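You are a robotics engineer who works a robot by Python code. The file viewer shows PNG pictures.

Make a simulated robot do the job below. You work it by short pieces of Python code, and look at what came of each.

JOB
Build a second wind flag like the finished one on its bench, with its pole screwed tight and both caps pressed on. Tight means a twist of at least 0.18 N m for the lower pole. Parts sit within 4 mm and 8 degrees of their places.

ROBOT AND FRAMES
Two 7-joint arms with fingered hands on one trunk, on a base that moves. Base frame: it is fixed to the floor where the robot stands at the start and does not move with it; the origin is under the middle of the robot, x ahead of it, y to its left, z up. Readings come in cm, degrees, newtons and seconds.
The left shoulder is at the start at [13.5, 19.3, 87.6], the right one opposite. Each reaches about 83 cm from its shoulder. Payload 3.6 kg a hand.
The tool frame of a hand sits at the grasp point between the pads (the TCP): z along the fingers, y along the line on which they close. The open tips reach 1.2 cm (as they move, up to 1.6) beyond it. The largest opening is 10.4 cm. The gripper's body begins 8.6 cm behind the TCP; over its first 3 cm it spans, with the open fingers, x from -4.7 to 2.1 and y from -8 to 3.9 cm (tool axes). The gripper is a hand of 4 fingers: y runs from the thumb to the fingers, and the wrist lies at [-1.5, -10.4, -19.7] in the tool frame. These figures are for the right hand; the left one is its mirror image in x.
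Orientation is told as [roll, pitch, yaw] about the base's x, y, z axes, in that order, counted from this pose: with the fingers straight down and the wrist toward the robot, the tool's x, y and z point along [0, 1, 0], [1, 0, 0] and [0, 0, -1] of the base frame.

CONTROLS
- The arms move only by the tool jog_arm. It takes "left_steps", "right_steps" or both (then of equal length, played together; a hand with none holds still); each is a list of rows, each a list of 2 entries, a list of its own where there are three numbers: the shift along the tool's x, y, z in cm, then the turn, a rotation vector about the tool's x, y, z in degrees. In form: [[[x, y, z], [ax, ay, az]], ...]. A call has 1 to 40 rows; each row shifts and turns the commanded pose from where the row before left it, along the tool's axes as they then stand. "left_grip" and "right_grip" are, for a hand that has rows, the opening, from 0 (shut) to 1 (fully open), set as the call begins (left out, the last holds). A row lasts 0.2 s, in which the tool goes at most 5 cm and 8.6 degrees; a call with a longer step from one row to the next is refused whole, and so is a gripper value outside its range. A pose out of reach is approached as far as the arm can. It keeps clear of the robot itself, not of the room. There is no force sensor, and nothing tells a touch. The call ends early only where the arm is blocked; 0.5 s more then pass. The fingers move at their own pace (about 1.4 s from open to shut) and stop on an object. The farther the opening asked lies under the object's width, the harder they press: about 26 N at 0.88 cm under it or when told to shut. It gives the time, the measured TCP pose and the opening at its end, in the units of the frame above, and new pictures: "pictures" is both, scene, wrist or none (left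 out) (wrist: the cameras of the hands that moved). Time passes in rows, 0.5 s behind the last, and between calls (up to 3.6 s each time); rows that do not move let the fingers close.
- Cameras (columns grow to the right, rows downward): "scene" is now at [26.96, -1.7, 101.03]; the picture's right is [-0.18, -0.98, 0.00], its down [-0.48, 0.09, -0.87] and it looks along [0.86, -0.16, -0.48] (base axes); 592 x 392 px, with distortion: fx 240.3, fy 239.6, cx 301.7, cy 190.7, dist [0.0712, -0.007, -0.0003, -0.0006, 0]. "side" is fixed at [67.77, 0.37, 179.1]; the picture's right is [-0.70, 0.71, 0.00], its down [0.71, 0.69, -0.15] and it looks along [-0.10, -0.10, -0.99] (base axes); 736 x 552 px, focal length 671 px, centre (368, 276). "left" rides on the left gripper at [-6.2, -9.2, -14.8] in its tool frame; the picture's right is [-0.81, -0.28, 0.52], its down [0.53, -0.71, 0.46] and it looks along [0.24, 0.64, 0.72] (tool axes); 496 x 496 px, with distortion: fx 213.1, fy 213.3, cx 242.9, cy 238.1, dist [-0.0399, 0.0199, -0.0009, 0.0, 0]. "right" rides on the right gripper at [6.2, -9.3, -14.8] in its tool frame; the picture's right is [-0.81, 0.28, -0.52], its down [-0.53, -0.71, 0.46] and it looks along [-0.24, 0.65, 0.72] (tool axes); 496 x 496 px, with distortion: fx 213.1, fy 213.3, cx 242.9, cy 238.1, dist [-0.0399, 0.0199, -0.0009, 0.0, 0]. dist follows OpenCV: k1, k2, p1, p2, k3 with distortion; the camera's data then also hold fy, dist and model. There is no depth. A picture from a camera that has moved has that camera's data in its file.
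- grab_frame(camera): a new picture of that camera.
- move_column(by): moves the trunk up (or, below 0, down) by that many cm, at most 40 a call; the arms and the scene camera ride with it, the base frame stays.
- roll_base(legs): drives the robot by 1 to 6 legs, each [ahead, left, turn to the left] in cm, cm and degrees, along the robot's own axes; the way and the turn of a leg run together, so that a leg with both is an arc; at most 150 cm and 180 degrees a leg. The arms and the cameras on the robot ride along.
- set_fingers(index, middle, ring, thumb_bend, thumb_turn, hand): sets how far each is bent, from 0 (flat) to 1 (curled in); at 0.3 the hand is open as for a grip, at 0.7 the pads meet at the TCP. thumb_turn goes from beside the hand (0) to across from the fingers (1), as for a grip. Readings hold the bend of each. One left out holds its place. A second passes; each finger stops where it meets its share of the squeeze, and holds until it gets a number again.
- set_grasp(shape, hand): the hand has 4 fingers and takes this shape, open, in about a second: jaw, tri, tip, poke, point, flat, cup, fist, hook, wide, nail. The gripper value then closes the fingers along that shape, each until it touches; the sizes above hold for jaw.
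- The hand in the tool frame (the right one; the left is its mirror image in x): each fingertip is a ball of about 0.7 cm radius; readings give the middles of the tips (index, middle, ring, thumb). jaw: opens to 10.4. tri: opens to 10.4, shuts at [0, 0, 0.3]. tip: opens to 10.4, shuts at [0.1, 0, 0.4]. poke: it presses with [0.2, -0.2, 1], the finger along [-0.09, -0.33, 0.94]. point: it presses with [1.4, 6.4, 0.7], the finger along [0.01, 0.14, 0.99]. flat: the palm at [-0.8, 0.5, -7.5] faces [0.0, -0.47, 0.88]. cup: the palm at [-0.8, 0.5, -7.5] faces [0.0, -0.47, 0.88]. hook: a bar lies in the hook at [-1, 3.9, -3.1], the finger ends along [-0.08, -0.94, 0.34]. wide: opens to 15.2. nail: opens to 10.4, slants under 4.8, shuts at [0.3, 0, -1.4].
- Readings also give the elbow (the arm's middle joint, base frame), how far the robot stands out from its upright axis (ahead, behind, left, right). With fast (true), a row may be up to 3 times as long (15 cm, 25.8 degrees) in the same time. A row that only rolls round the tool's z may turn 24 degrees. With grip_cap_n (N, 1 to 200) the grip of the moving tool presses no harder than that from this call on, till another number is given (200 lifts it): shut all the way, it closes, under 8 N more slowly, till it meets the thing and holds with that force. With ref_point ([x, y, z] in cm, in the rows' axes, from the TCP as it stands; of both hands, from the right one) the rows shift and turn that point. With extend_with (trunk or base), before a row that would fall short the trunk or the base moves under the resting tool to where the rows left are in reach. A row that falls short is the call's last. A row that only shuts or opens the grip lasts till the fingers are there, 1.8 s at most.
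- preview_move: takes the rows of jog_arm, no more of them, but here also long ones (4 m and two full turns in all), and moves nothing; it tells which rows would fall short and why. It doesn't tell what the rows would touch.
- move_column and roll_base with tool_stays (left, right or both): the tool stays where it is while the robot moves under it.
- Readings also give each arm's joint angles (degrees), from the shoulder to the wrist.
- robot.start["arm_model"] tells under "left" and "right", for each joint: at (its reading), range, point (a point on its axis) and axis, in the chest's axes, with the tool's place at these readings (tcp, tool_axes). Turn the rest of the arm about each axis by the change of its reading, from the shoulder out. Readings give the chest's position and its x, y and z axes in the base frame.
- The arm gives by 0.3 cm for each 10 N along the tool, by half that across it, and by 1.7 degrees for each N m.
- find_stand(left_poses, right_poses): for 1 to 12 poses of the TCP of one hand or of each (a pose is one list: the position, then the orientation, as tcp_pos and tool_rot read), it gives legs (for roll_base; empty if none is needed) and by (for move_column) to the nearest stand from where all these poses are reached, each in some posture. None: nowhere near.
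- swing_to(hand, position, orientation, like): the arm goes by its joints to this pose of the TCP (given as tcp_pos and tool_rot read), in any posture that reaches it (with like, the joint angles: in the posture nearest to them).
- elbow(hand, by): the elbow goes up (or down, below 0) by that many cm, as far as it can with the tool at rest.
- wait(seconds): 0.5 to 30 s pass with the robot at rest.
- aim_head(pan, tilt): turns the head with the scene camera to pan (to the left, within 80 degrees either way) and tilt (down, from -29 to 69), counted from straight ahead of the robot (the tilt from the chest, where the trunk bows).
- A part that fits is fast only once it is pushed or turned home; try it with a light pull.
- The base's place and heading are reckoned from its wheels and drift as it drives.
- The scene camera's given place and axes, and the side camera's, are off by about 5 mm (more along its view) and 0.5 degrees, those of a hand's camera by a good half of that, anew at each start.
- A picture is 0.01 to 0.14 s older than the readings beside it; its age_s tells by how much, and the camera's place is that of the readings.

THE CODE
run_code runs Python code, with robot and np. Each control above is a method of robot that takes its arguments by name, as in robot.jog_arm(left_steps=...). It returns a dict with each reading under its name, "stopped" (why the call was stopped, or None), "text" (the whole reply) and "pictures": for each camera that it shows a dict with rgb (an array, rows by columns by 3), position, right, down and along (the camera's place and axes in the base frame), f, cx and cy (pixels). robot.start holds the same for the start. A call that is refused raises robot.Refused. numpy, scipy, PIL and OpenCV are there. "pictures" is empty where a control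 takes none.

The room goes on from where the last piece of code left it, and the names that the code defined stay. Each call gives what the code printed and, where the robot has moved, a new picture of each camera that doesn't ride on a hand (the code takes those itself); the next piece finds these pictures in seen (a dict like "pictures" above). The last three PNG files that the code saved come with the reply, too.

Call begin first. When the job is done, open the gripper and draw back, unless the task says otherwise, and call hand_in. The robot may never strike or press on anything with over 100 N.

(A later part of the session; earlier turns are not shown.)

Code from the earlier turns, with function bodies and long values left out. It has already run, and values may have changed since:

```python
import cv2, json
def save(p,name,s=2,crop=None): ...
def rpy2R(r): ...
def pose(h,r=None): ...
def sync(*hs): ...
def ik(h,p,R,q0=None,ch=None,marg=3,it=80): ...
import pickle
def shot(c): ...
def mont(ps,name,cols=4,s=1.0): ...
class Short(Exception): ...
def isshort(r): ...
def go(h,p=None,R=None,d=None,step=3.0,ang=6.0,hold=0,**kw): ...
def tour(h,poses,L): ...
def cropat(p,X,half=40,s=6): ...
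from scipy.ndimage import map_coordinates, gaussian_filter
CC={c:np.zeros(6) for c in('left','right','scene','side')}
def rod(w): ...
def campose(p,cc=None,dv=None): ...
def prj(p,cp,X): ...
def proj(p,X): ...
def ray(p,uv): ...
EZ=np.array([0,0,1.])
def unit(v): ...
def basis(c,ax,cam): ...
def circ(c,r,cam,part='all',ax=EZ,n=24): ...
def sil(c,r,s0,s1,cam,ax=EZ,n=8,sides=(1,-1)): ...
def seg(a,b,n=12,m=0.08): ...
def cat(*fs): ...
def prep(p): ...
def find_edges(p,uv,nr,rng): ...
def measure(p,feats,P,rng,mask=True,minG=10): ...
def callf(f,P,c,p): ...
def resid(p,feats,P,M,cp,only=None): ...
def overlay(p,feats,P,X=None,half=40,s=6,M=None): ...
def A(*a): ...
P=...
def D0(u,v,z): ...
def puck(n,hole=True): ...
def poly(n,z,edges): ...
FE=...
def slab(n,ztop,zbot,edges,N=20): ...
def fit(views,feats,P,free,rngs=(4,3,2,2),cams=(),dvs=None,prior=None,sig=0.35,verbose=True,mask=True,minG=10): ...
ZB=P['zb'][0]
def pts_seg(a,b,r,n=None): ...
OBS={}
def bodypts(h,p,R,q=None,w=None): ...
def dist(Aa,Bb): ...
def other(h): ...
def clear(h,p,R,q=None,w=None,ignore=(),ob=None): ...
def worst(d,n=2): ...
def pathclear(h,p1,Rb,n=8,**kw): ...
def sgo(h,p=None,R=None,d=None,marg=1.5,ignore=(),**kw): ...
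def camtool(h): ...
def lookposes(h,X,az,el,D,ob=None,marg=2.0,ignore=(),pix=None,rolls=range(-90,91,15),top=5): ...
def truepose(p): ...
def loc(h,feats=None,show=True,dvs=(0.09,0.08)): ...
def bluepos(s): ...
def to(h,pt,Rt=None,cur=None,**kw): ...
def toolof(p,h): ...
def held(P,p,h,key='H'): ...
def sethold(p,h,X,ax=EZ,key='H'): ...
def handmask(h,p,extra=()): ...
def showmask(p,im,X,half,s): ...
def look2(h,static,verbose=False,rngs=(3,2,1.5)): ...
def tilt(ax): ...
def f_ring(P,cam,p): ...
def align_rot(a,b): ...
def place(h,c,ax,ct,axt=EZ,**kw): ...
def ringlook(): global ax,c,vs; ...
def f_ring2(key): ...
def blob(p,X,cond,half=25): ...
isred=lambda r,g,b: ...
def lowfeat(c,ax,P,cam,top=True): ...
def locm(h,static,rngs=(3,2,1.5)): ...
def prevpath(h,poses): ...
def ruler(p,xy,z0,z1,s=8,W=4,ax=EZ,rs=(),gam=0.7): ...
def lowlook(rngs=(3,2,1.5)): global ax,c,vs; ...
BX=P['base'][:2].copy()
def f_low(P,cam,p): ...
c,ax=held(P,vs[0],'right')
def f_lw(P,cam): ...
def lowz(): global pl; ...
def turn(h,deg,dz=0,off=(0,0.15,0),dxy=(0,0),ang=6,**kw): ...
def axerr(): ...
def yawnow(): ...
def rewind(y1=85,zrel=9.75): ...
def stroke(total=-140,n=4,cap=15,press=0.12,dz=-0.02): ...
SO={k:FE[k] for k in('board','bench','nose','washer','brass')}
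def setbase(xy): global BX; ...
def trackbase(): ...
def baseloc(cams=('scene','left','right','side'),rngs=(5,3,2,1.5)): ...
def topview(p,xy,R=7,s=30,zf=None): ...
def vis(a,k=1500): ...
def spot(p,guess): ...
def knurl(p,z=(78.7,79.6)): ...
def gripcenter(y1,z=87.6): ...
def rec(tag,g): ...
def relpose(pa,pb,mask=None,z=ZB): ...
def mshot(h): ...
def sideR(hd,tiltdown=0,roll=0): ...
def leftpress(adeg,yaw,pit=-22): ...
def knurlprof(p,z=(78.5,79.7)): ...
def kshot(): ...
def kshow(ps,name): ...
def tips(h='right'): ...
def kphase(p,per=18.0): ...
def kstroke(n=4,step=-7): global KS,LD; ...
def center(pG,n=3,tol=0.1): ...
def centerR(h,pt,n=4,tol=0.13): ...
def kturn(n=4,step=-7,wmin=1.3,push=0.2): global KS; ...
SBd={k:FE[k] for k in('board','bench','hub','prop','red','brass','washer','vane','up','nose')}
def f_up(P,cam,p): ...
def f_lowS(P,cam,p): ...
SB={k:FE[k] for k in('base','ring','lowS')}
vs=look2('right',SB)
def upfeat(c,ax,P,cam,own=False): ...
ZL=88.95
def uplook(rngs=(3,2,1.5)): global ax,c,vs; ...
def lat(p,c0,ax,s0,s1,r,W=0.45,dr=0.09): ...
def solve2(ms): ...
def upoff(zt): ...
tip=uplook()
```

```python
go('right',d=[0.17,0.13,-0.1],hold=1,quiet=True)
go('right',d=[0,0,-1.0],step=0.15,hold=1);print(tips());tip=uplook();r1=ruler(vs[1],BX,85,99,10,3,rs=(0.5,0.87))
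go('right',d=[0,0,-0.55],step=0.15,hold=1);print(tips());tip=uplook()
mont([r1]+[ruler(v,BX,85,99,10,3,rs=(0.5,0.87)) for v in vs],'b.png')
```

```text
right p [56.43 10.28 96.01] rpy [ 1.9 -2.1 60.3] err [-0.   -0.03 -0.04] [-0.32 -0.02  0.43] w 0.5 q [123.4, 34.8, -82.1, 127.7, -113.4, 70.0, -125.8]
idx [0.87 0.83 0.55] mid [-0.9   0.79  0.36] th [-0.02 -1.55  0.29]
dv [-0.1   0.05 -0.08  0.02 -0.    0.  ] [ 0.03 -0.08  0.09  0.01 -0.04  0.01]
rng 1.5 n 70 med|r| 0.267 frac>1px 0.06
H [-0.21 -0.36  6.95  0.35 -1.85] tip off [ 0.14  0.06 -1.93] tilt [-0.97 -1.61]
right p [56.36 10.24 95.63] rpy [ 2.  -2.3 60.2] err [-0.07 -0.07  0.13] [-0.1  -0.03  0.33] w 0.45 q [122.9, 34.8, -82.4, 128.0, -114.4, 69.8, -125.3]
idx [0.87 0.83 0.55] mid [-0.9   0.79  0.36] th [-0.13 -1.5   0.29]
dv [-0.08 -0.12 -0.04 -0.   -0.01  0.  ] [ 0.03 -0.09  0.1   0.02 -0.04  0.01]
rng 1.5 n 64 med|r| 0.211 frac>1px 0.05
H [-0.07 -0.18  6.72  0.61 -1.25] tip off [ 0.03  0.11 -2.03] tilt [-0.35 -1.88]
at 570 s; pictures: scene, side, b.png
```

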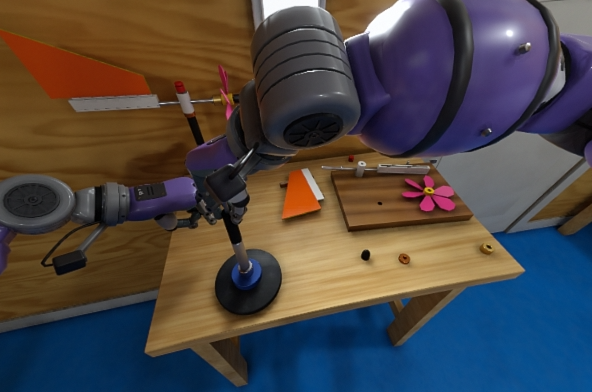

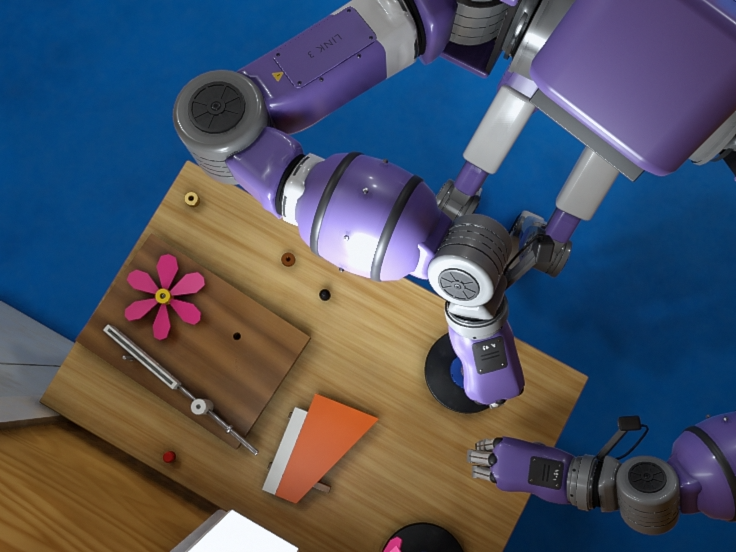

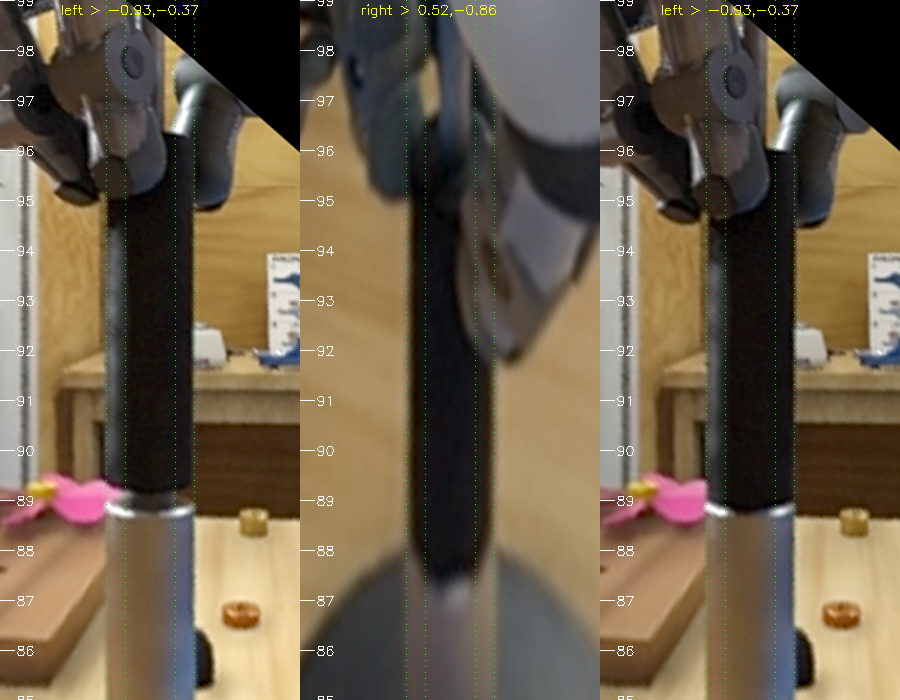

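```python
go('right',d=[0,0,-0.15],hold=1,quiet=True)
go('right',grip=0.38,hold=1,quiet=True)
go('right',d=[0,0,9.5],step=1.2,hold=1)
OBS['stud']=np.vstack([pts_seg([*BX,78],[*BX,95.2],0.9),pts_seg([*BX,96],[*BX,101.9],0.3)])
sync('right')
sgo('right',[62,-6,104],[0,0,35],step=2.5,marg=1)
l=mshot('left');fit([l],SB,P,[],rngs=(3,2,1.5),dvs=(0.09,0.08));s=shot('scene');fit([s],SB,P,[],rngs=(3,2,1.5),dvs=(0.15,0.15))
mont([ruler(v,BX,86,104,8,3,rs=(0.3,0.87)) for v in(l,s)],'b.png')
pickle.dump((P,CC,BX),open('state.pkl','wb'))
```

```text
right p [ 56.59  10.19 104.91] rpy [ 2.  -2.1 60.2] err [ 0.16 -0.12  0.06] [-0.27  0.07  0.33] w 3.98 q [132.2, 33.1, -73.9, 122.2, -99.1, 76.0, -130.0]
right p [ 61.87  -5.91 104.1 ] rpy [ 0.   0.3 35.3] err [-0.13  0.09  0.1 ] [-0.17  0.25  0.3 ] w 3.98 q [131.6, 59.3, -70.9, 133.2, -98.3, 85.9, -123.8]
rng 1.5 n 124 med|r| 0.167 frac>1px 0.02
rng 1.5 n 117 med|r| 0.153 frac>1px 0.03
at 576 s; pictures: scene, side, b.png
```

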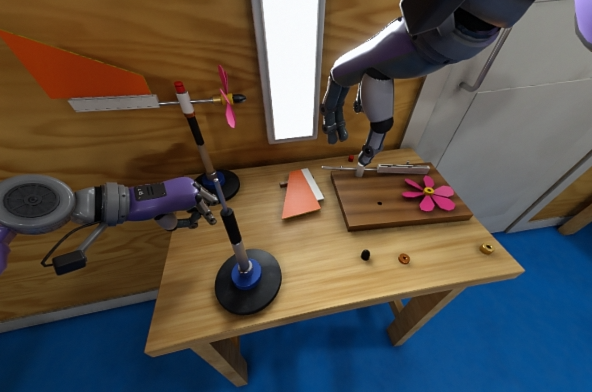

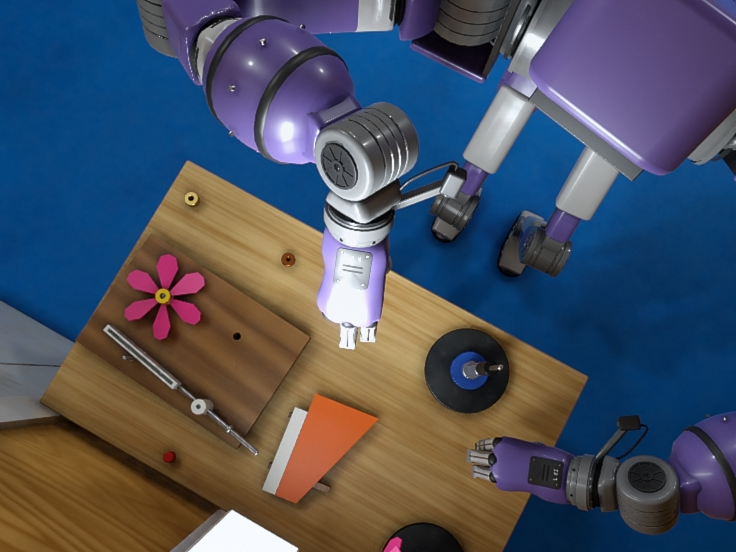

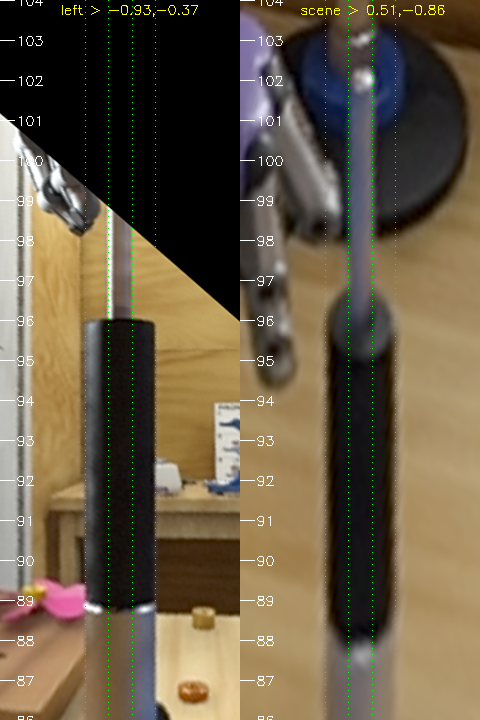

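```python
WX=P['washer'][:2].copy();Rg=rpy2R([0,0,15])
sgo('right',[*WX,88],Rg,step=2.5,quiet=True)
go('right',[*WX,77.5],Rg,step=1.5,hold=1,grip=0.36)
SW={k:FE[k] for k in('board','bench','nose','washer','vane','prop')}
p=locm('right',SW);print(tips())
tgt=A(*WX,ZB+1.08)-Rg@A(0.03,0.05,0)
to('right',tgt+[0,0,0.5],Rg,cur=truepose(p),step=0.6,hold=1);p=locm('right',SW);print(tgt)
save(overlay(p,SW,P,tgt,60,6),'a.png',1)
```

```text
right p [ 63.3  -21.74  77.45] rpy [-0.2  0.3 15.1] err [-0.27  0.03 -0.05] [-0.27  0.24  0.1 ] w 3.59 q [94.1, 87.0, -92.4, 136.3, -151.6, 54.1, -106.7]
dv [-0.02 -0.18  0.01 -0.06  0.04 -0.01] true [ 63.28 -21.92  77.46] [-0.25  0.35 15.09]
idx [0.87 2.48 0.38] mid [-0.88  2.58  0.35] th [ 0.03 -2.74  0.3 ]
right p [ 63.61 -21.7   75.94] rpy [ 0.3 -0.2 15. ] err [-0.22 -0.03  0.04] [0.01 0.16 0.09] w 3.59 q [91.9, 85.7, -93.5, 134.1, -155.8, 51.9, -103.9]
dv [-0.05  0.    0.14  0.09  0.11  0.03] true [ 63.56 -21.7   76.08] [ 0.42 -0.12 15.03]
[ 63.53 -21.82  75.37]
at 581 s; pictures: scene, side, a.png
```

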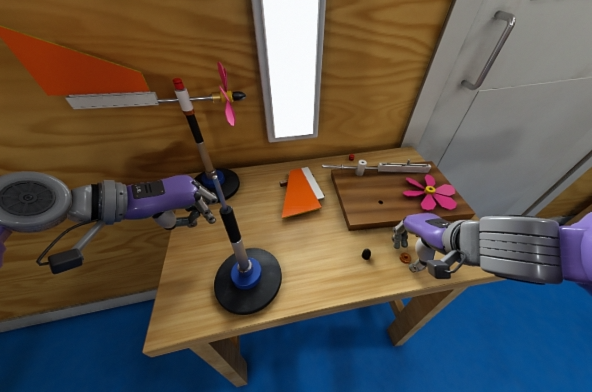

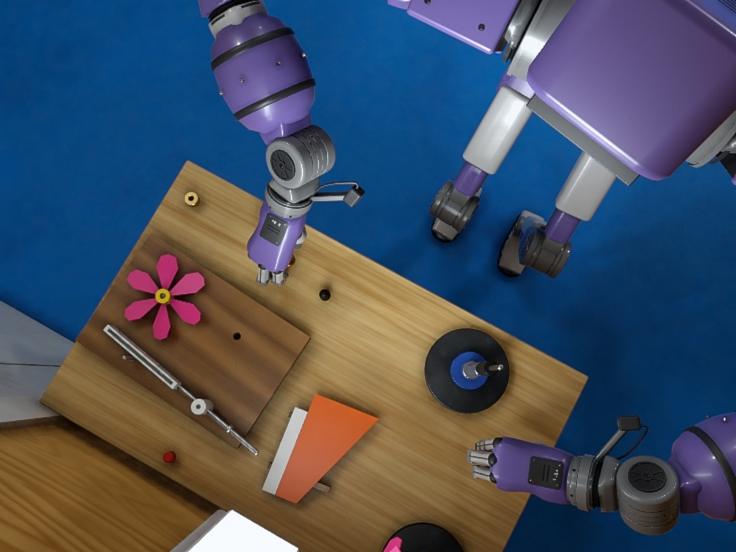

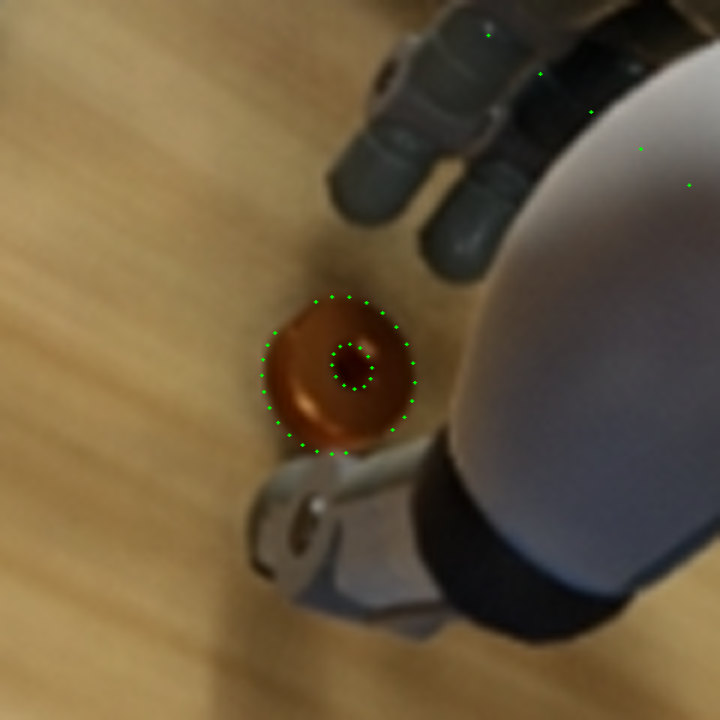

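```python
go('right',d=[0,-0.08,-0.35],hold=1,quiet=True);pa=mshot('right')
for i in range(4):
    go('right',d=[0,0,-0.17],hold=1,quiet=True);pb=mshot('right');m=relpose(pa,pb);pa=pb;print(m,pose('right')[0],tips())
    if m[2]>-0.06 and i>0: break
p=locm('right',SW)
```

```text
[ 0.01 -0.   -0.14  0.03  0.02 -0.  ] [ 63.59 -21.85  75.46] idx [0.87 2.48 0.38] mid [-0.88  2.58  0.35] th [ 0.03 -2.74  0.3 ]
[ 0.   -0.   -0.13  0.03 -0.    0.  ] [ 63.62 -21.83  75.28] idx [0.87 2.48 0.38] mid [-0.88  2.58  0.35] th [ 0.03 -2.74  0.3 ]
[-0.01  0.13 -0.1   0.03  0.01  0.03] [ 63.57 -21.69  75.19] idx [0.87 2.48 0.38] mid [-0.88  2.58  0.35] th [ 0.03 -2.74  0.3 ]
[ 0.   -0.02 -0.01  0.01  0.07  0.04] [ 63.58 -21.71  75.18] idx [0.87 2.48 0.38] mid [-0.88  2.58  0.35] th [ 0.03 -2.74  0.3 ]
dv [0.03 0.07 0.2  0.05 0.12 0.1 ] true [ 63.61 -21.64  75.38] [ 0.38 -0.1  15.2 ]
at 584 s; pictures: scene, side
```

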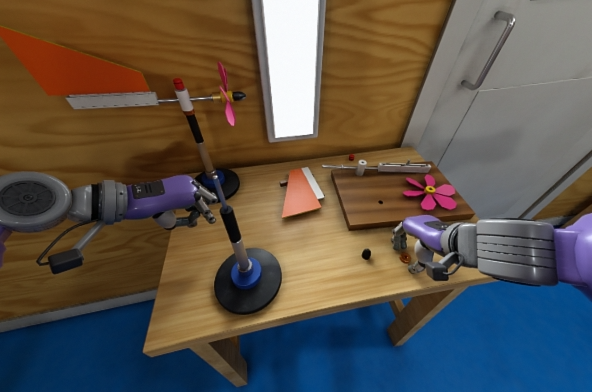

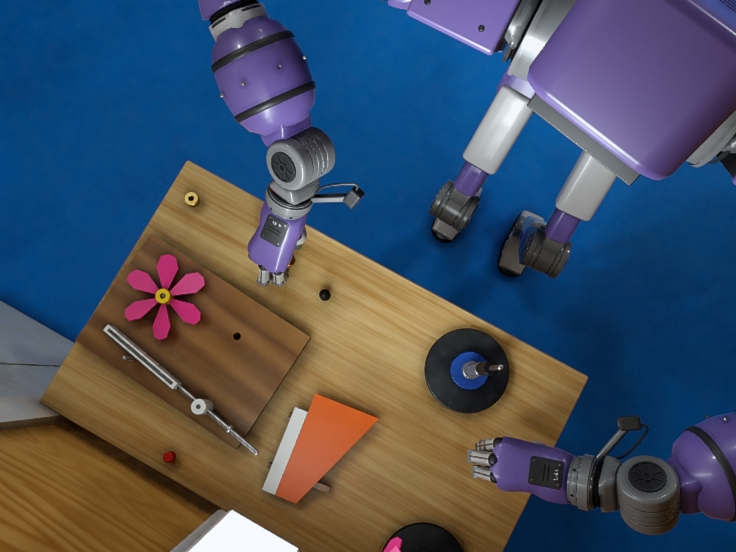

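```python
go('right',d=[0,-0.1,0.15],hold=1,quiet=True)
go('right',grip=0.0,cap=6,hold=2);print(tips())
p=locm('right',{k:SW[k] for k in SW if k!='washer'});sethold(p,'right',[*WX,ZB])
def puckfeat(c,ax,v,cam,hole=True):
    F=[circ(c+ax*v[3],v[2],cam,'far',ax,32),circ(c,v[2],cam,'near',ax,32),sil(c,v[2],0.15,v[3]-0.15,cam,ax,3)]
    if hole and (cam-c-ax*v[3])@ax>0.25*np.linalg.norm(cam-c): F.append(circ(c+ax*v[3],v[4],cam,'all',ax,14))
    return cat(*F)
def f_wash(P,cam,p):
    c,ax=held(P,p,'right');return puckfeat(c,ax,P['washer'],cam)
i1=overlay(p,{'w':f_wash},P,pose('right')[0],40,6)
go('right',d=[0,0,3],step=0.6,hold=1);print(tips())
p=mshot('right');i2=overlay(p,{'w':f_wash},P,pose('right')[0],40,6);mont([i1,i2],'a.png')
FE.pop('washer');SO.pop('washer');SBd.pop('washer')
ps=A(*BX,103.5);Rs=rpy2R([0,0,60]);q,e=ik('right',ps,Rs);print(q,e)
ob=np.vstack([bodypts('right',ps,Rs,q,3.0),bodypts('right',ps-[0,0,6],Rs,q,3.0)])
for az,el,D_ in((130,0,15),(115,0,15),(130,-8,15),(145,0,14)):
    print(az,el,D_);o=lookposes('left',[*BX,100],az,el,D_,ob=ob,top=2,marg=2.5)
```

```text
right p [ 63.51 -21.72  75.25] rpy [ 0.2 -0.1 15. ] err [-0.32  0.13  0.23] [-0.11  0.23  0.09] w 1.35 q [91.1, 85.3, -93.6, 133.3, -156.5, 51.2, -103.7]
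idx [0.9  1.19 0.41] mid [-0.75  1.18  0.38] th [ 0.04 -2.17  0.35]
dv [ 0.01  0.08  0.04 -0.03  0.12  0.06] true [ 63.52 -21.64  75.29] [ 0.2   0.02 15.06]
right p [ 63.65 -21.84  78.04] rpy [ 0.2 -0.3 15. ] err [-0.18  0.01  0.02] [-0.06  0.04  0.09] w 0.96 q [93.3, 87.8, -90.8, 136.4, -151.1, 53.3, -107.1]
idx [0.81 1.01 0.45] mid [-0.95  1.    0.38] th [ 0.12 -1.91  0.33]
[ 127.45   29.68  -69.05  122.29 -102.05   83.51 -130.07] 5.88403885612367e-05
130 0 15
[61.62 17.25 89.55] [-33.81 -25.41  -4.56] [('other', 5.8), ('stud', 6.8)] [ 86.  68. -71. 122.  57. -15.  47.] (0.65, -0.5)
[63.47 18.8  92.15] [-20.92 -35.52 -11.14] [('other', 5.4), ('stud', 8.7)] [ 77.  66. -57. 123.  48. -18.  41.] (0.65, -0.5)
115 0 15
[63.25 15.59 89.55] [-33.81 -25.41 -19.56] [('other', 5.9), ('stud', 6.8)] [ 90.  60. -70. 109. 116. -24. -15.] (0.65, -0.5)
[65.44 16.61 92.15] [-20.92 -35.52 -26.14] [('other', 5.4), ('fin', 8.2)] [ 90.  60. -67. 110. 114. -20. -25.] (0.65, -0.5)
130 -8 15
[62.57 16.12 89.39] [-40.44 -30.87  -1.42] [('other', 5.9), ('stud', 6.3)] [ 107.   66. -100.  120.  122.    9.  -14.] (0.65, -0.5)
[64.18 17.94 91.97] [-27.62 -41.57  -6.96] [('other', 5.5), ('stud', 8.4)] [105.  68. -96. 121. 128.  13. -33.] (0.65, -0.5)
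145 0 14
[60.44 17.85 89.55] [-33.81 -25.41  10.44] [('other', 5.4), ('stud', 6.4)] [ 53.  60. -36. 134.  27. -37.  68.] (0.65, -0.5)
[61.83 19.82 92.15] [-20.92 -35.52   3.86] [('other', 5.0), ('stud', 8.4)] [ 51.  57. -30. 135.  23. -39.  57.] (0.65, -0.5)
at 587 s; pictures: scene, side, a.png
```

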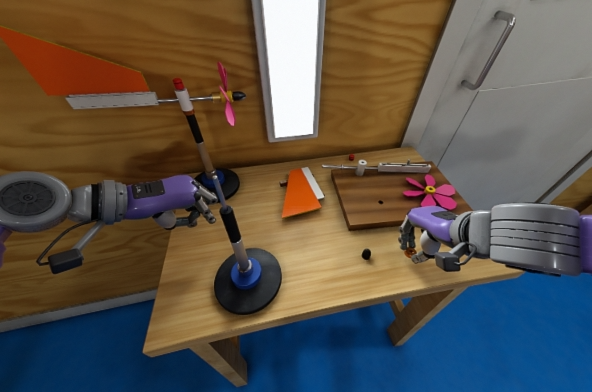

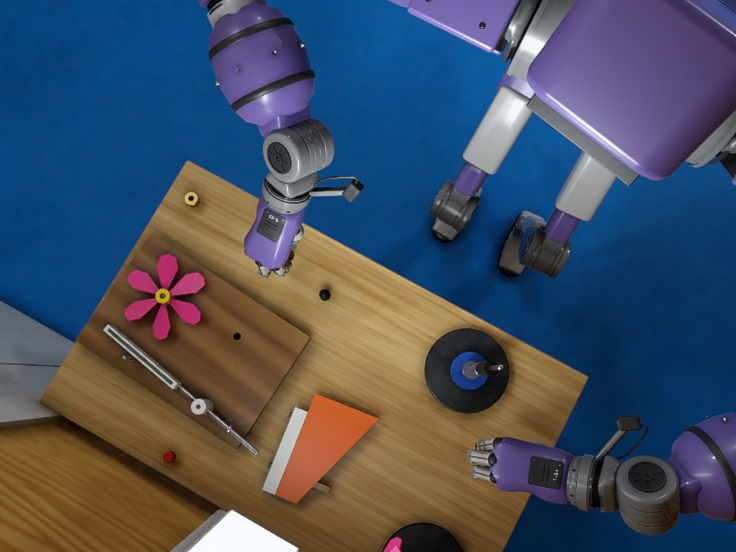

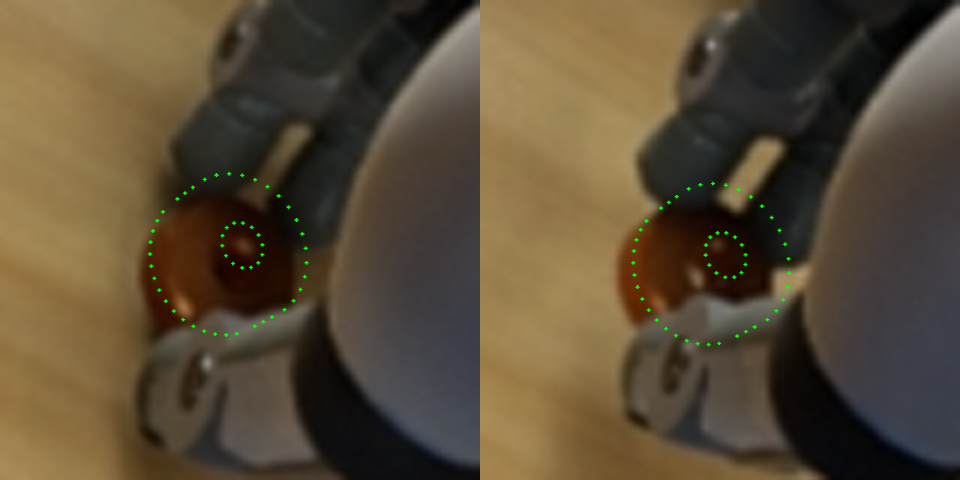

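```python
sgo('left',[63.5,16.3,90.5],[-33.8,-25.4,-19.6],step=2,hold=1)
go('right',d=[0,0,18],step=2.5,quiet=True)
sgo('right',[62,-6,105],[0,0,40],step=2.5,quiet=True)
sgo('right',[*BX,105],[0,0,60],step=2,hold=1,marg=1);print(tips())
def f_upS(P,cam,p):
    c=A(*P['base'][:2],0)
    return cat(sil(c,0.86,89.5,94.5,cam,EZ,12),sil(c,0.3,97.2,100.5,cam,EZ,8))
FE['upS']=f_upS;SB={k:FE[k] for k in('base','ring','lowS','upS')}
vs=look2('right',SB)
mont([overlay(v,{'u':f_wash,**SB},P,s=2) for v in vs],'a.png',2,0.9)
mont([ruler(v,BX,97,107,14,3,rs=(0.3,1.08)) for v in vs],'b.png')
```

```text
left p [63.52 16.39 90.35] rpy [-33.8 -25.1 -19.3] err [ 0.02  0.09 -0.15] [0.1  0.28 0.3 ] w 0.0 q [89.6, 60.2, -67.6, 108.7, 115.8, -26.4, -14.0]
right p [ 56.08  10.3  104.9 ] rpy [ 0.   0.3 60. ] err [-0.08  0.06 -0.1 ] [-0.26  0.15  0.  ] w 1.09 q [125.2, 27.5, -64.6, 121.3, -102.1, 88.0, -130.6]
idx [0.88 1.01 0.39] mid [-0.83  1.04  0.35] th [-0.05 -1.83  0.4 ]
dv [-0.12 -0.18 -0.07 -0.01 -0.01  0.  ] [-0.06 -0.23  0.12 -0.06  0.11  0.02]
at 596 s; pictures: scene, side, a.png, b.png
```

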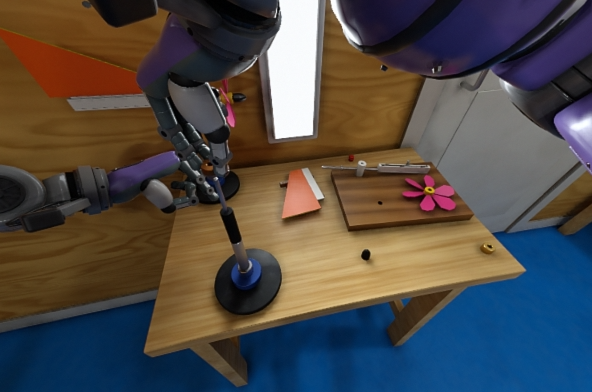

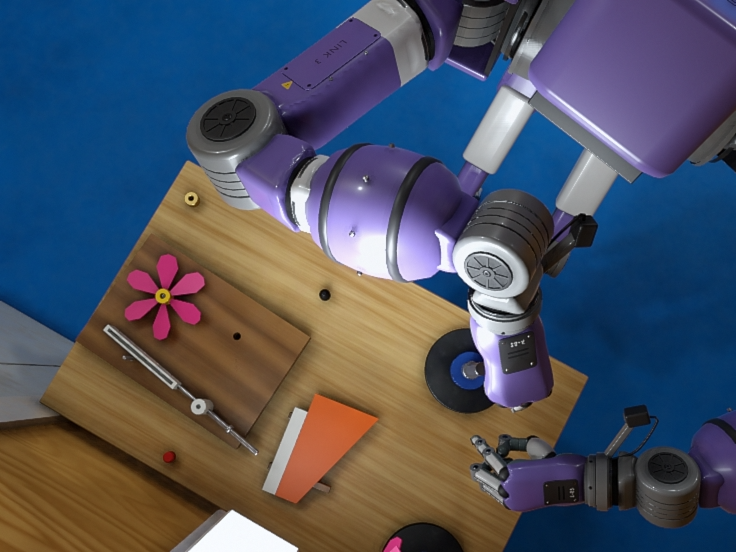

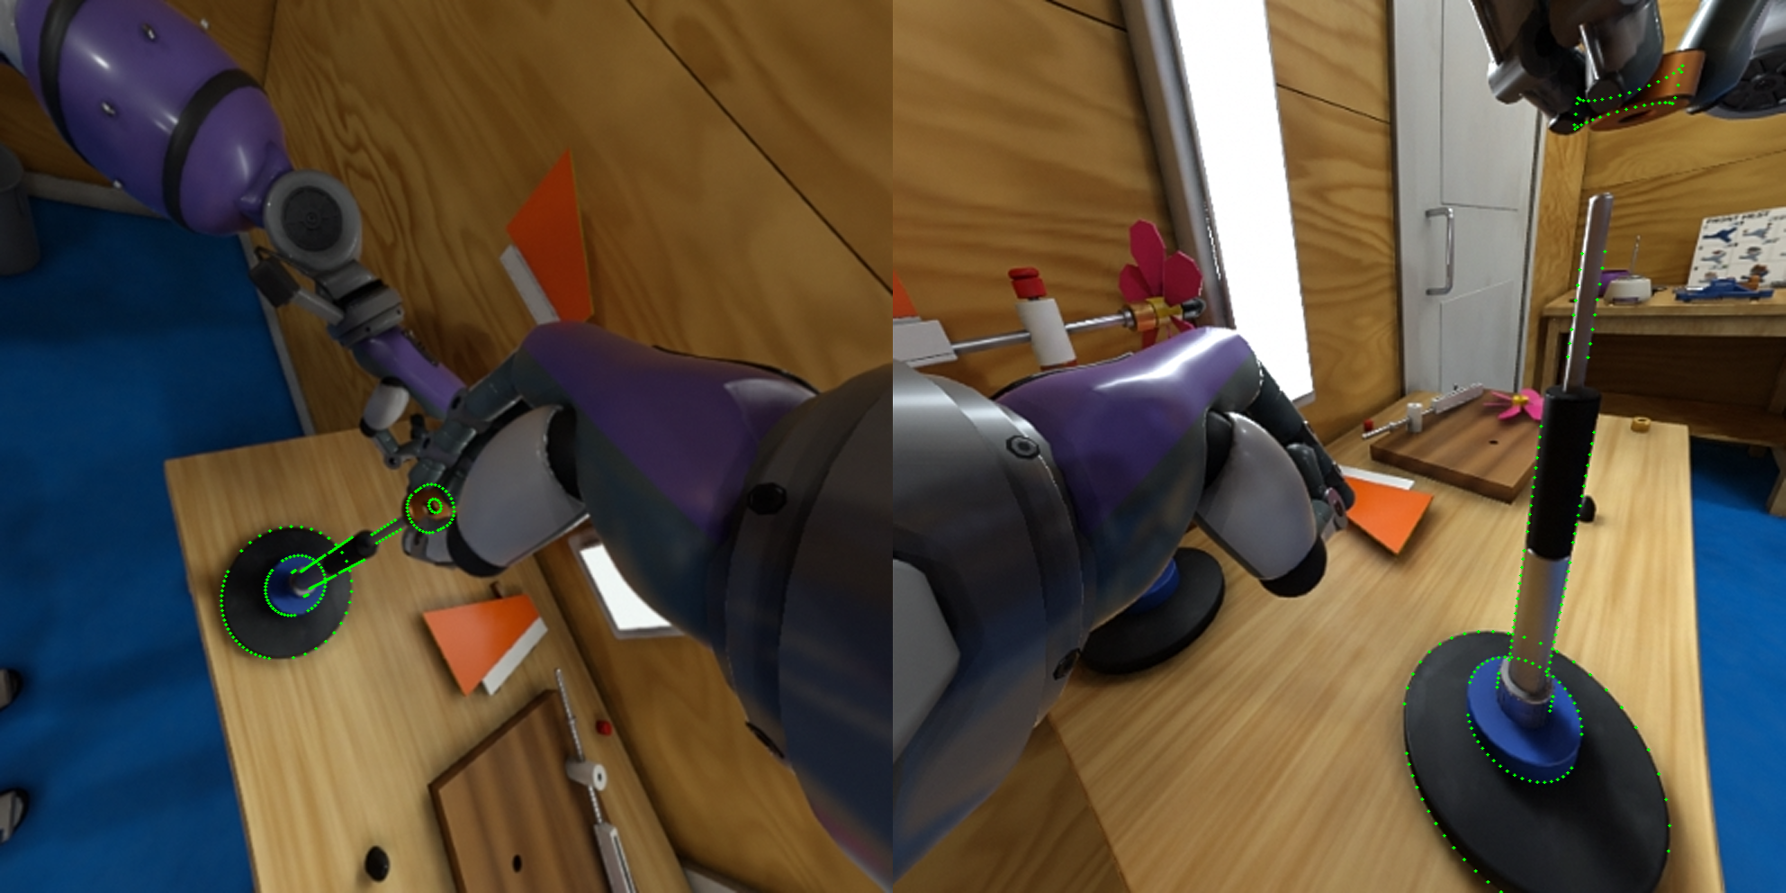

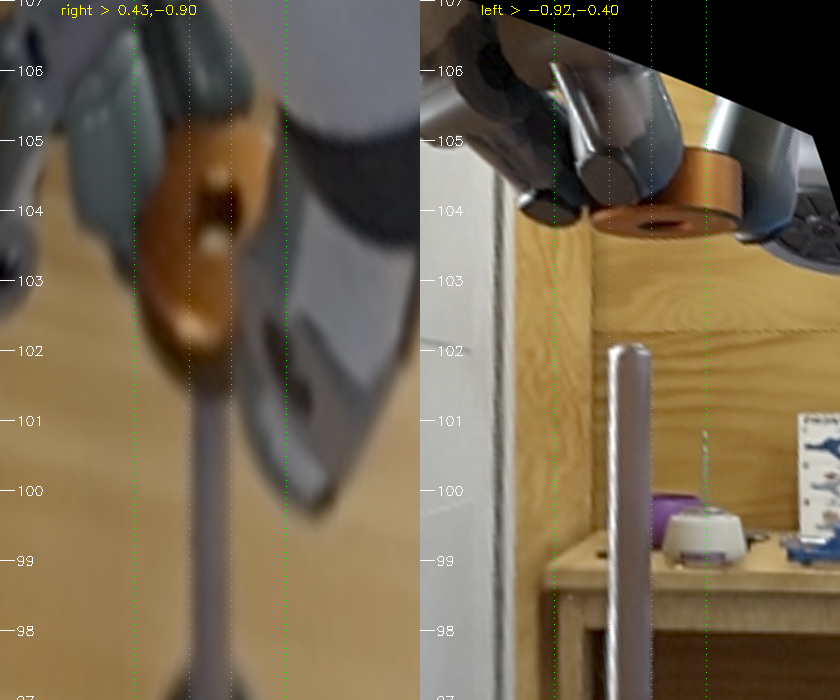

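```python
def puckfeat(c,ax,v,cam,hole=True):
    r,h=v[2],v[3];d=np.linalg.norm(cam-c);eb=(cam-c)@ax/d;et=(cam-c-ax*h)@ax/d
    F=[sil(c,r,0.15,h-0.15,cam,ax,3)]
    F.append(circ(c,r,cam,'near',ax,28));F.append(circ(c,r,cam,'far',ax,28) if eb<0 else circ(c,r,cam,'near',ax,28))
    F.append(circ(c+ax*h,r,cam,'far' if et>0 else 'near',ax,28))
    if hole: F.append(circ(c+ax*h,v[4],cam,'all',ax,14) if et>0 else circ(c,v[4],cam,'all',ax,14))
    return cat(*F)
ZP=102.1
e0=solve2([(0.5,A(-0.92,-0.40,0)),(0.05,A(0.43,-0.9,0))]);sethold(vs[0],'right',A(*BX,103.85)+e0)
def plook(f,h='right',rngs=(3,2,1.5),zt=None,prior=[.3,.3,.3,3,3]):
    global vs,c,ax
    vs=look2(h,SB);vs[0]['mask'][:]=0
    s=fit(vs,{'r':f},P,['H'],rngs=rngs,prior={'H':prior});c,ax=held(P,vs[0],h);print('H',P['H'],'off',c-A(*BX,ZP if zt is None else zt),'tilt',tilt(ax))
plook(f_wash)
i1=[overlay(v,{'u':f_wash},P,c,35,7) for v in vs]
place('right',c,ax,[*BX,ZP+0.45],None,step=0.5,hold=1);plook(f_wash)
mont(i1+[overlay(v,{'u':f_wash},P,c,35,7) for v in vs],'a.png')
mont([ruler(v,BX,97,107,14,3,rs=(0.3,1.08)) for v in vs],'b.png')
```

```text
dv [-0.12 -0.18 -0.07 -0.01 -0.01  0.  ] [-0.06 -0.24  0.13 -0.05  0.11  0.02]
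rng 1.5 n 100 med|r| 0.309 frac>1px 0.12
H [ 0.12 -0.24  1.   -1.79  2.13] off [-0.42 -0.28  1.73] tilt [ 0.95 -2.61]
right p [ 56.24  10.57 103.57] rpy [ 0.   0.3 60. ] err [-0.34  0.05 -0.15] [-0.26  0.15  0.  ] w 1.09 q [123.6, 27.7, -65.8, 121.6, -104.1, 86.9, -130.8]
dv [-0.08 -0.05 -0.1  -0.11 -0.11  0.  ] [-0.06 -0.23  0.13 -0.09  0.14  0.02]
rng 1.5 n 103 med|r| 0.320 frac>1px 0.17
H [-0.13 -0.27  1.02 -1.77  1.94] off [-0.02 -0.02  0.36] tilt [ 0.7 -2.4]
at 597 s; pictures: scene, side, a.png, b.png
```

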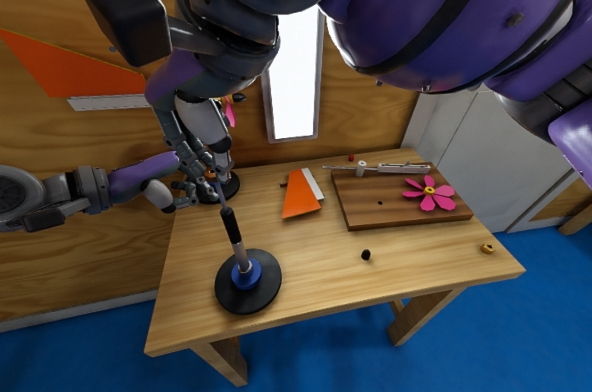

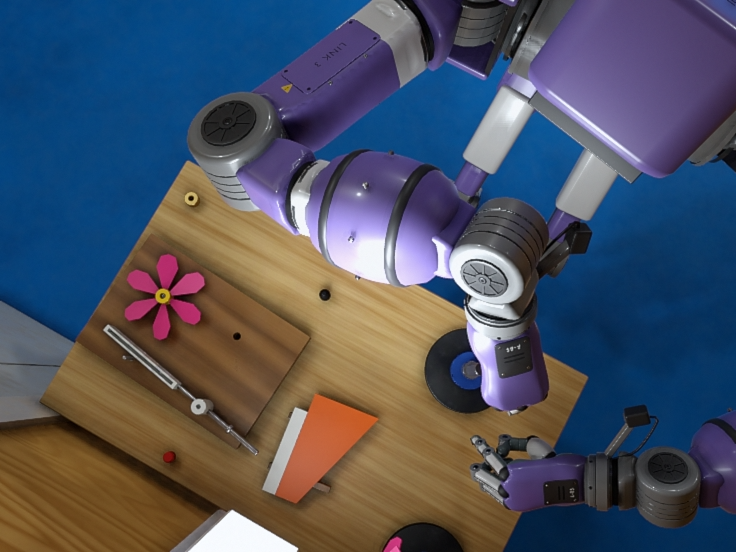

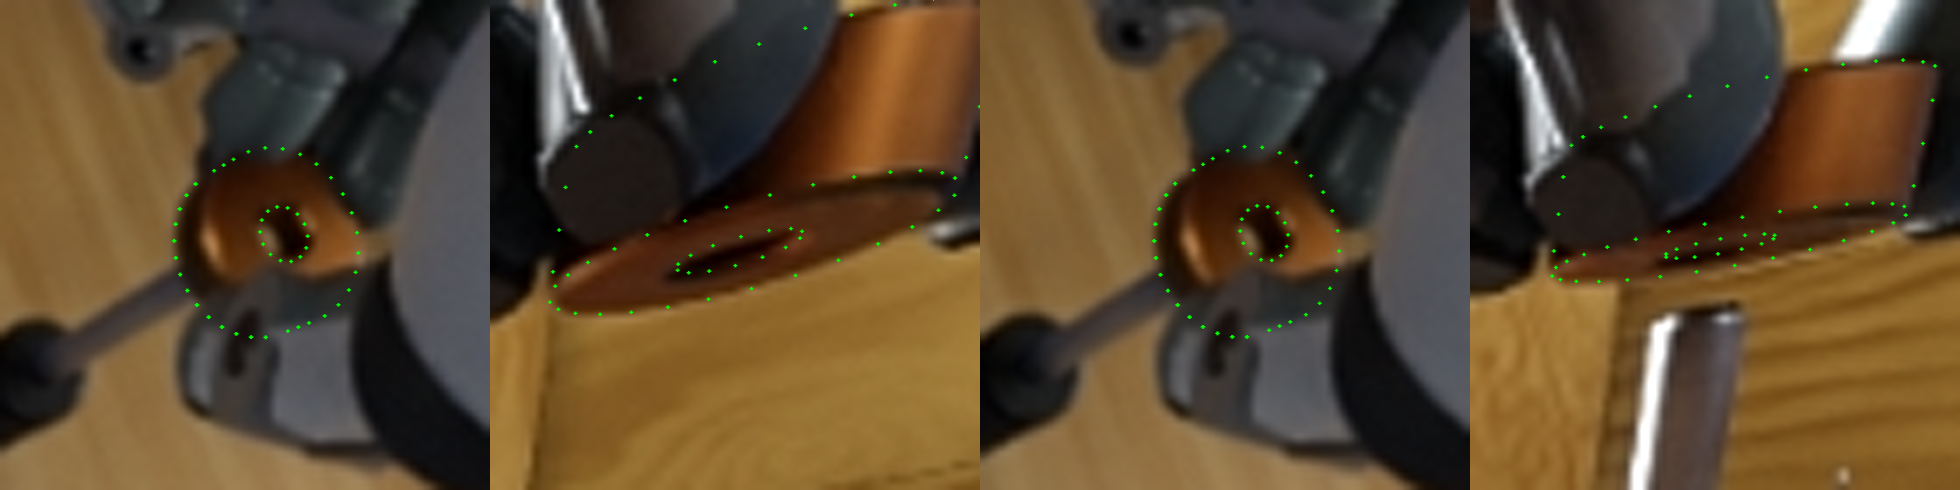

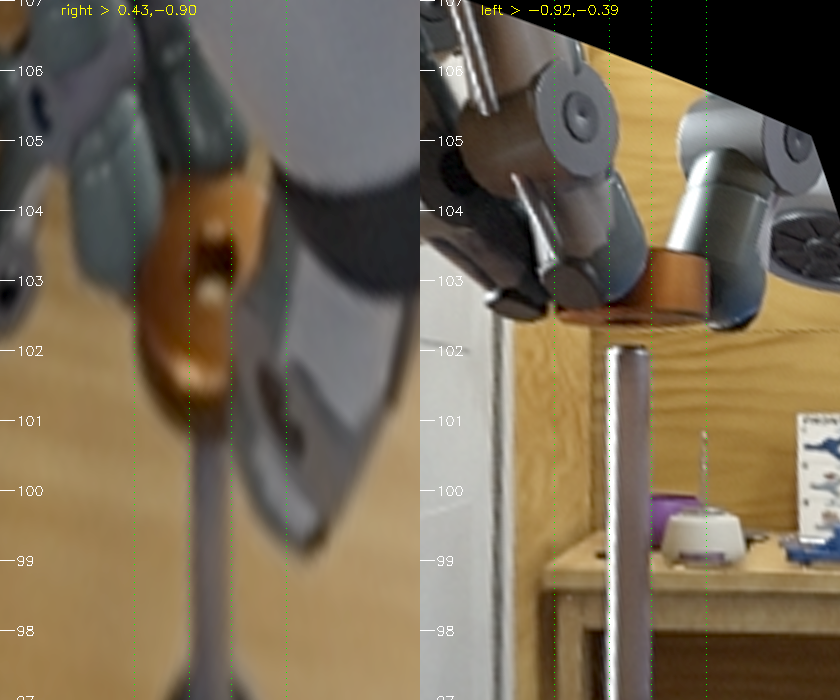

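```python
place('right',c,ax,c+[0.045,0.05,0],EZ,step=0.5,hold=1);plook(f_wash)
r1=[ruler(v,BX,99,106,14,2.2,rs=(0.3,1.08)) for v in vs]
pin=[lat(v,A(*BX,0),EZ,*((98,100) if v['cam']=='right' else (100,101.7)),0.3,dr=0.05) for v in vs];print(pin);pe=solve2(pin);print('pin',pe,'washer rel',c-A(*BX,ZP)-pe)
mont(r1,'b.png')
```

```text
right p [ 56.44  10.7  103.55] rpy [-1.8  2.  59.8] err [-0.17  0.09 -0.16] [-0.23  0.14 -0.17] w 1.09 q [124.9, 26.1, -66.7, 120.1, -103.5, 88.8, -131.4]
dv [-0.1  -0.12 -0.07  0.03 -0.02  0.  ] [-0.06 -0.24  0.13 -0.07  0.11  0.02]
rng 1.5 n 99 med|r| 0.400 frac>1px 0.19
H [-0.04 -0.33  1.01 -0.07  1.56] off [ 0.06 -0.01  0.38] tilt [0.6  1.49]
[(np.float64(-0.00999999999999962), array([ 0.37, -0.93,  0.  ]), np.float64(0.28)), (np.float64(0.040000000000000424), array([-0.92, -0.4 ,  0.  ]), np.float64(0.25))]
pin [-0.04 -0.01  0.  ] washer rel [ 0.1  -0.    0.38]
at 597 s; pictures: scene, side, b.png
```

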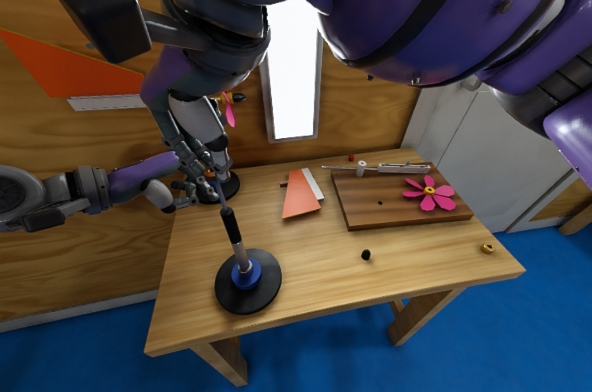

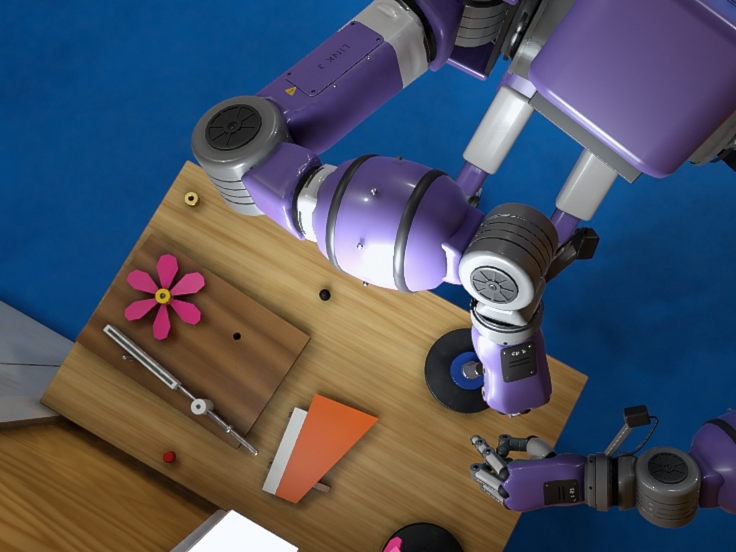

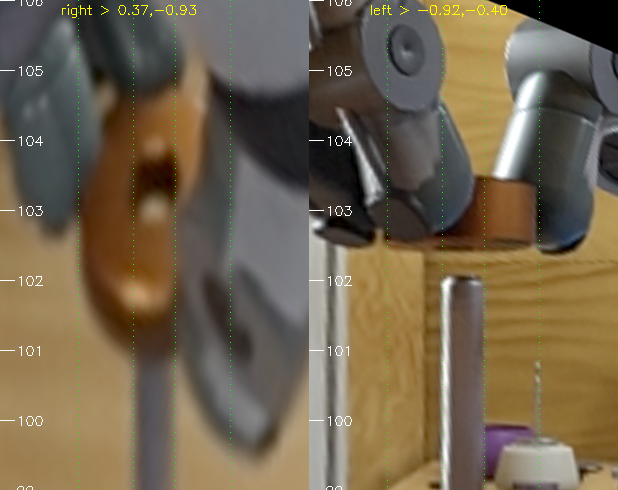

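```python
go('right',d=[-0.03,0,-0.9],step=0.15,hold=1);print(tips());plook(f_wash)
mont([ruler(v,BX,98,106,14,2.2,rs=(0.3,1.08)) for v in vs],'b.png')
```

```text
right p [ 56.38  10.56 102.69] rpy [-1.8  2.  59.8] err [-0.2  -0.05 -0.12] [-0.23  0.14 -0.17] w 1.11 q [124.1, 26.3, -67.4, 120.8, -104.7, 88.3, -131.0]
idx [0.88 1.01 0.39] mid [-0.83  1.04  0.35] th [ 0.04 -1.84  0.39]
dv [-0.09 -0.17 -0.16 -0.03 -0.02  0.  ] [-0.06 -0.24  0.13 -0.06  0.09  0.02]
rng 1.5 n 100 med|r| 0.312 frac>1px 0.11
H [ 0.04 -0.15  0.89  0.75  0.04] off [ 0.03 -0.01 -0.45] tilt [-0.31  3.02]
at 599 s; pictures: scene, side, b.png
```

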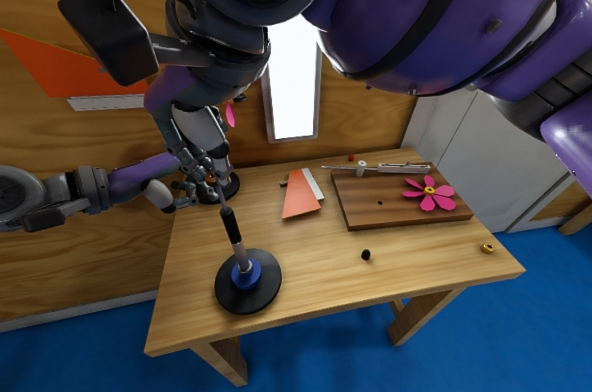

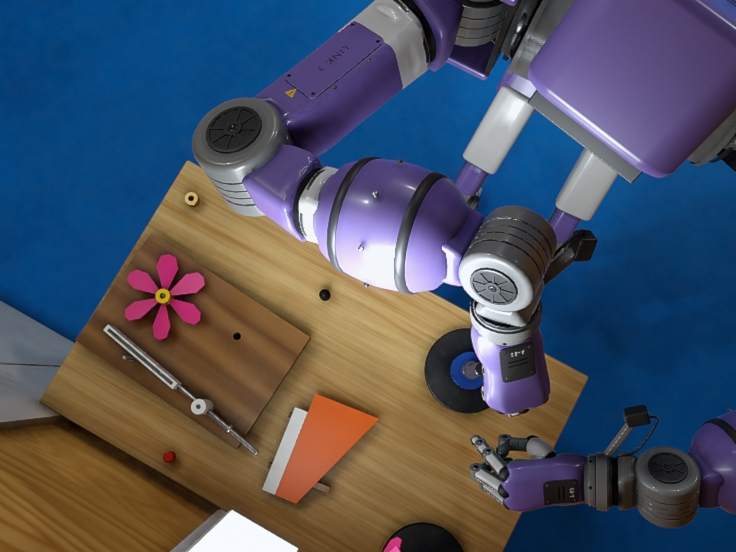

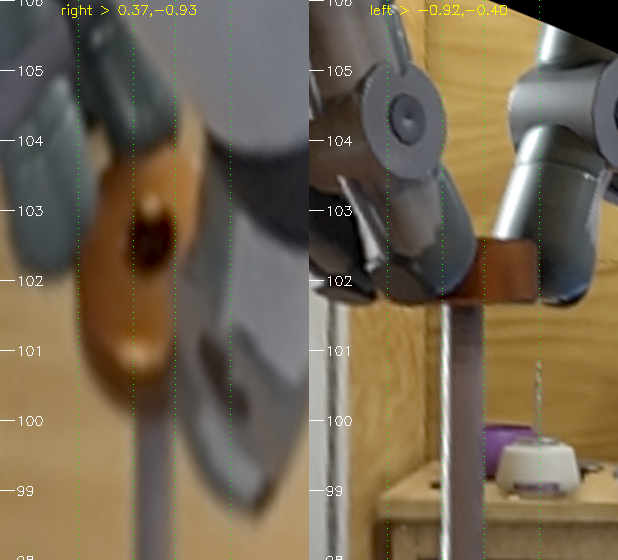

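```python
SB0={k:FE[k] for k in('base','ring','lowS')}
ref=pose('right')[0].copy()
for dz in(1.3,1.5,1.5,1.15):
    go('right',d=[0,0,-dz],step=0.3,hold=1,quiet=True)
    l=mshot('left');fit([l],SB0,P,[],rngs=(3,2,1.5),dvs=(0.09,0.08),verbose=False)
    a=lat(l,A(*BX,0),EZ,92,95,0.86);print(pose('right')[0]-ref,'pole side %.3f'%a[0],l['dv'],tips())
    if abs(a[0])>0.2: break
mont([ruler(l,BX,93,104,12,2.5,rs=(0.3,1.08))],'b.png')
```

```text
[ 0.   -0.03 -1.16] pole side 0.000 [-0.07 -0.23  0.14 -0.09  0.1   0.02] idx [0.88 1.01 0.39] mid [-0.83  1.04  0.35] th [ 0.04 -1.84  0.39]
[-0.05  0.12 -2.8 ] pole side 0.000 [-0.07 -0.23  0.14 -0.09  0.1   0.02] idx [0.88 1.01 0.39] mid [-0.83  1.04  0.35] th [ 0.04 -1.84  0.39]
[-0.13  0.06 -4.15] pole side 0.010 [-0.07 -0.23  0.14 -0.09  0.1   0.02] idx [0.88 1.01 0.39] mid [-0.83  1.04  0.35] th [ 0.04 -1.84  0.39]
[-0.12  0.12 -5.35] pole side 0.010 [-0.07 -0.23  0.14 -0.09  0.08  0.02] idx [0.88 1.01 0.39] mid [-0.83  1.04  0.35] th [ 0.04 -1.84  0.39]
at 604 s; pictures: scene, side, b.png
```

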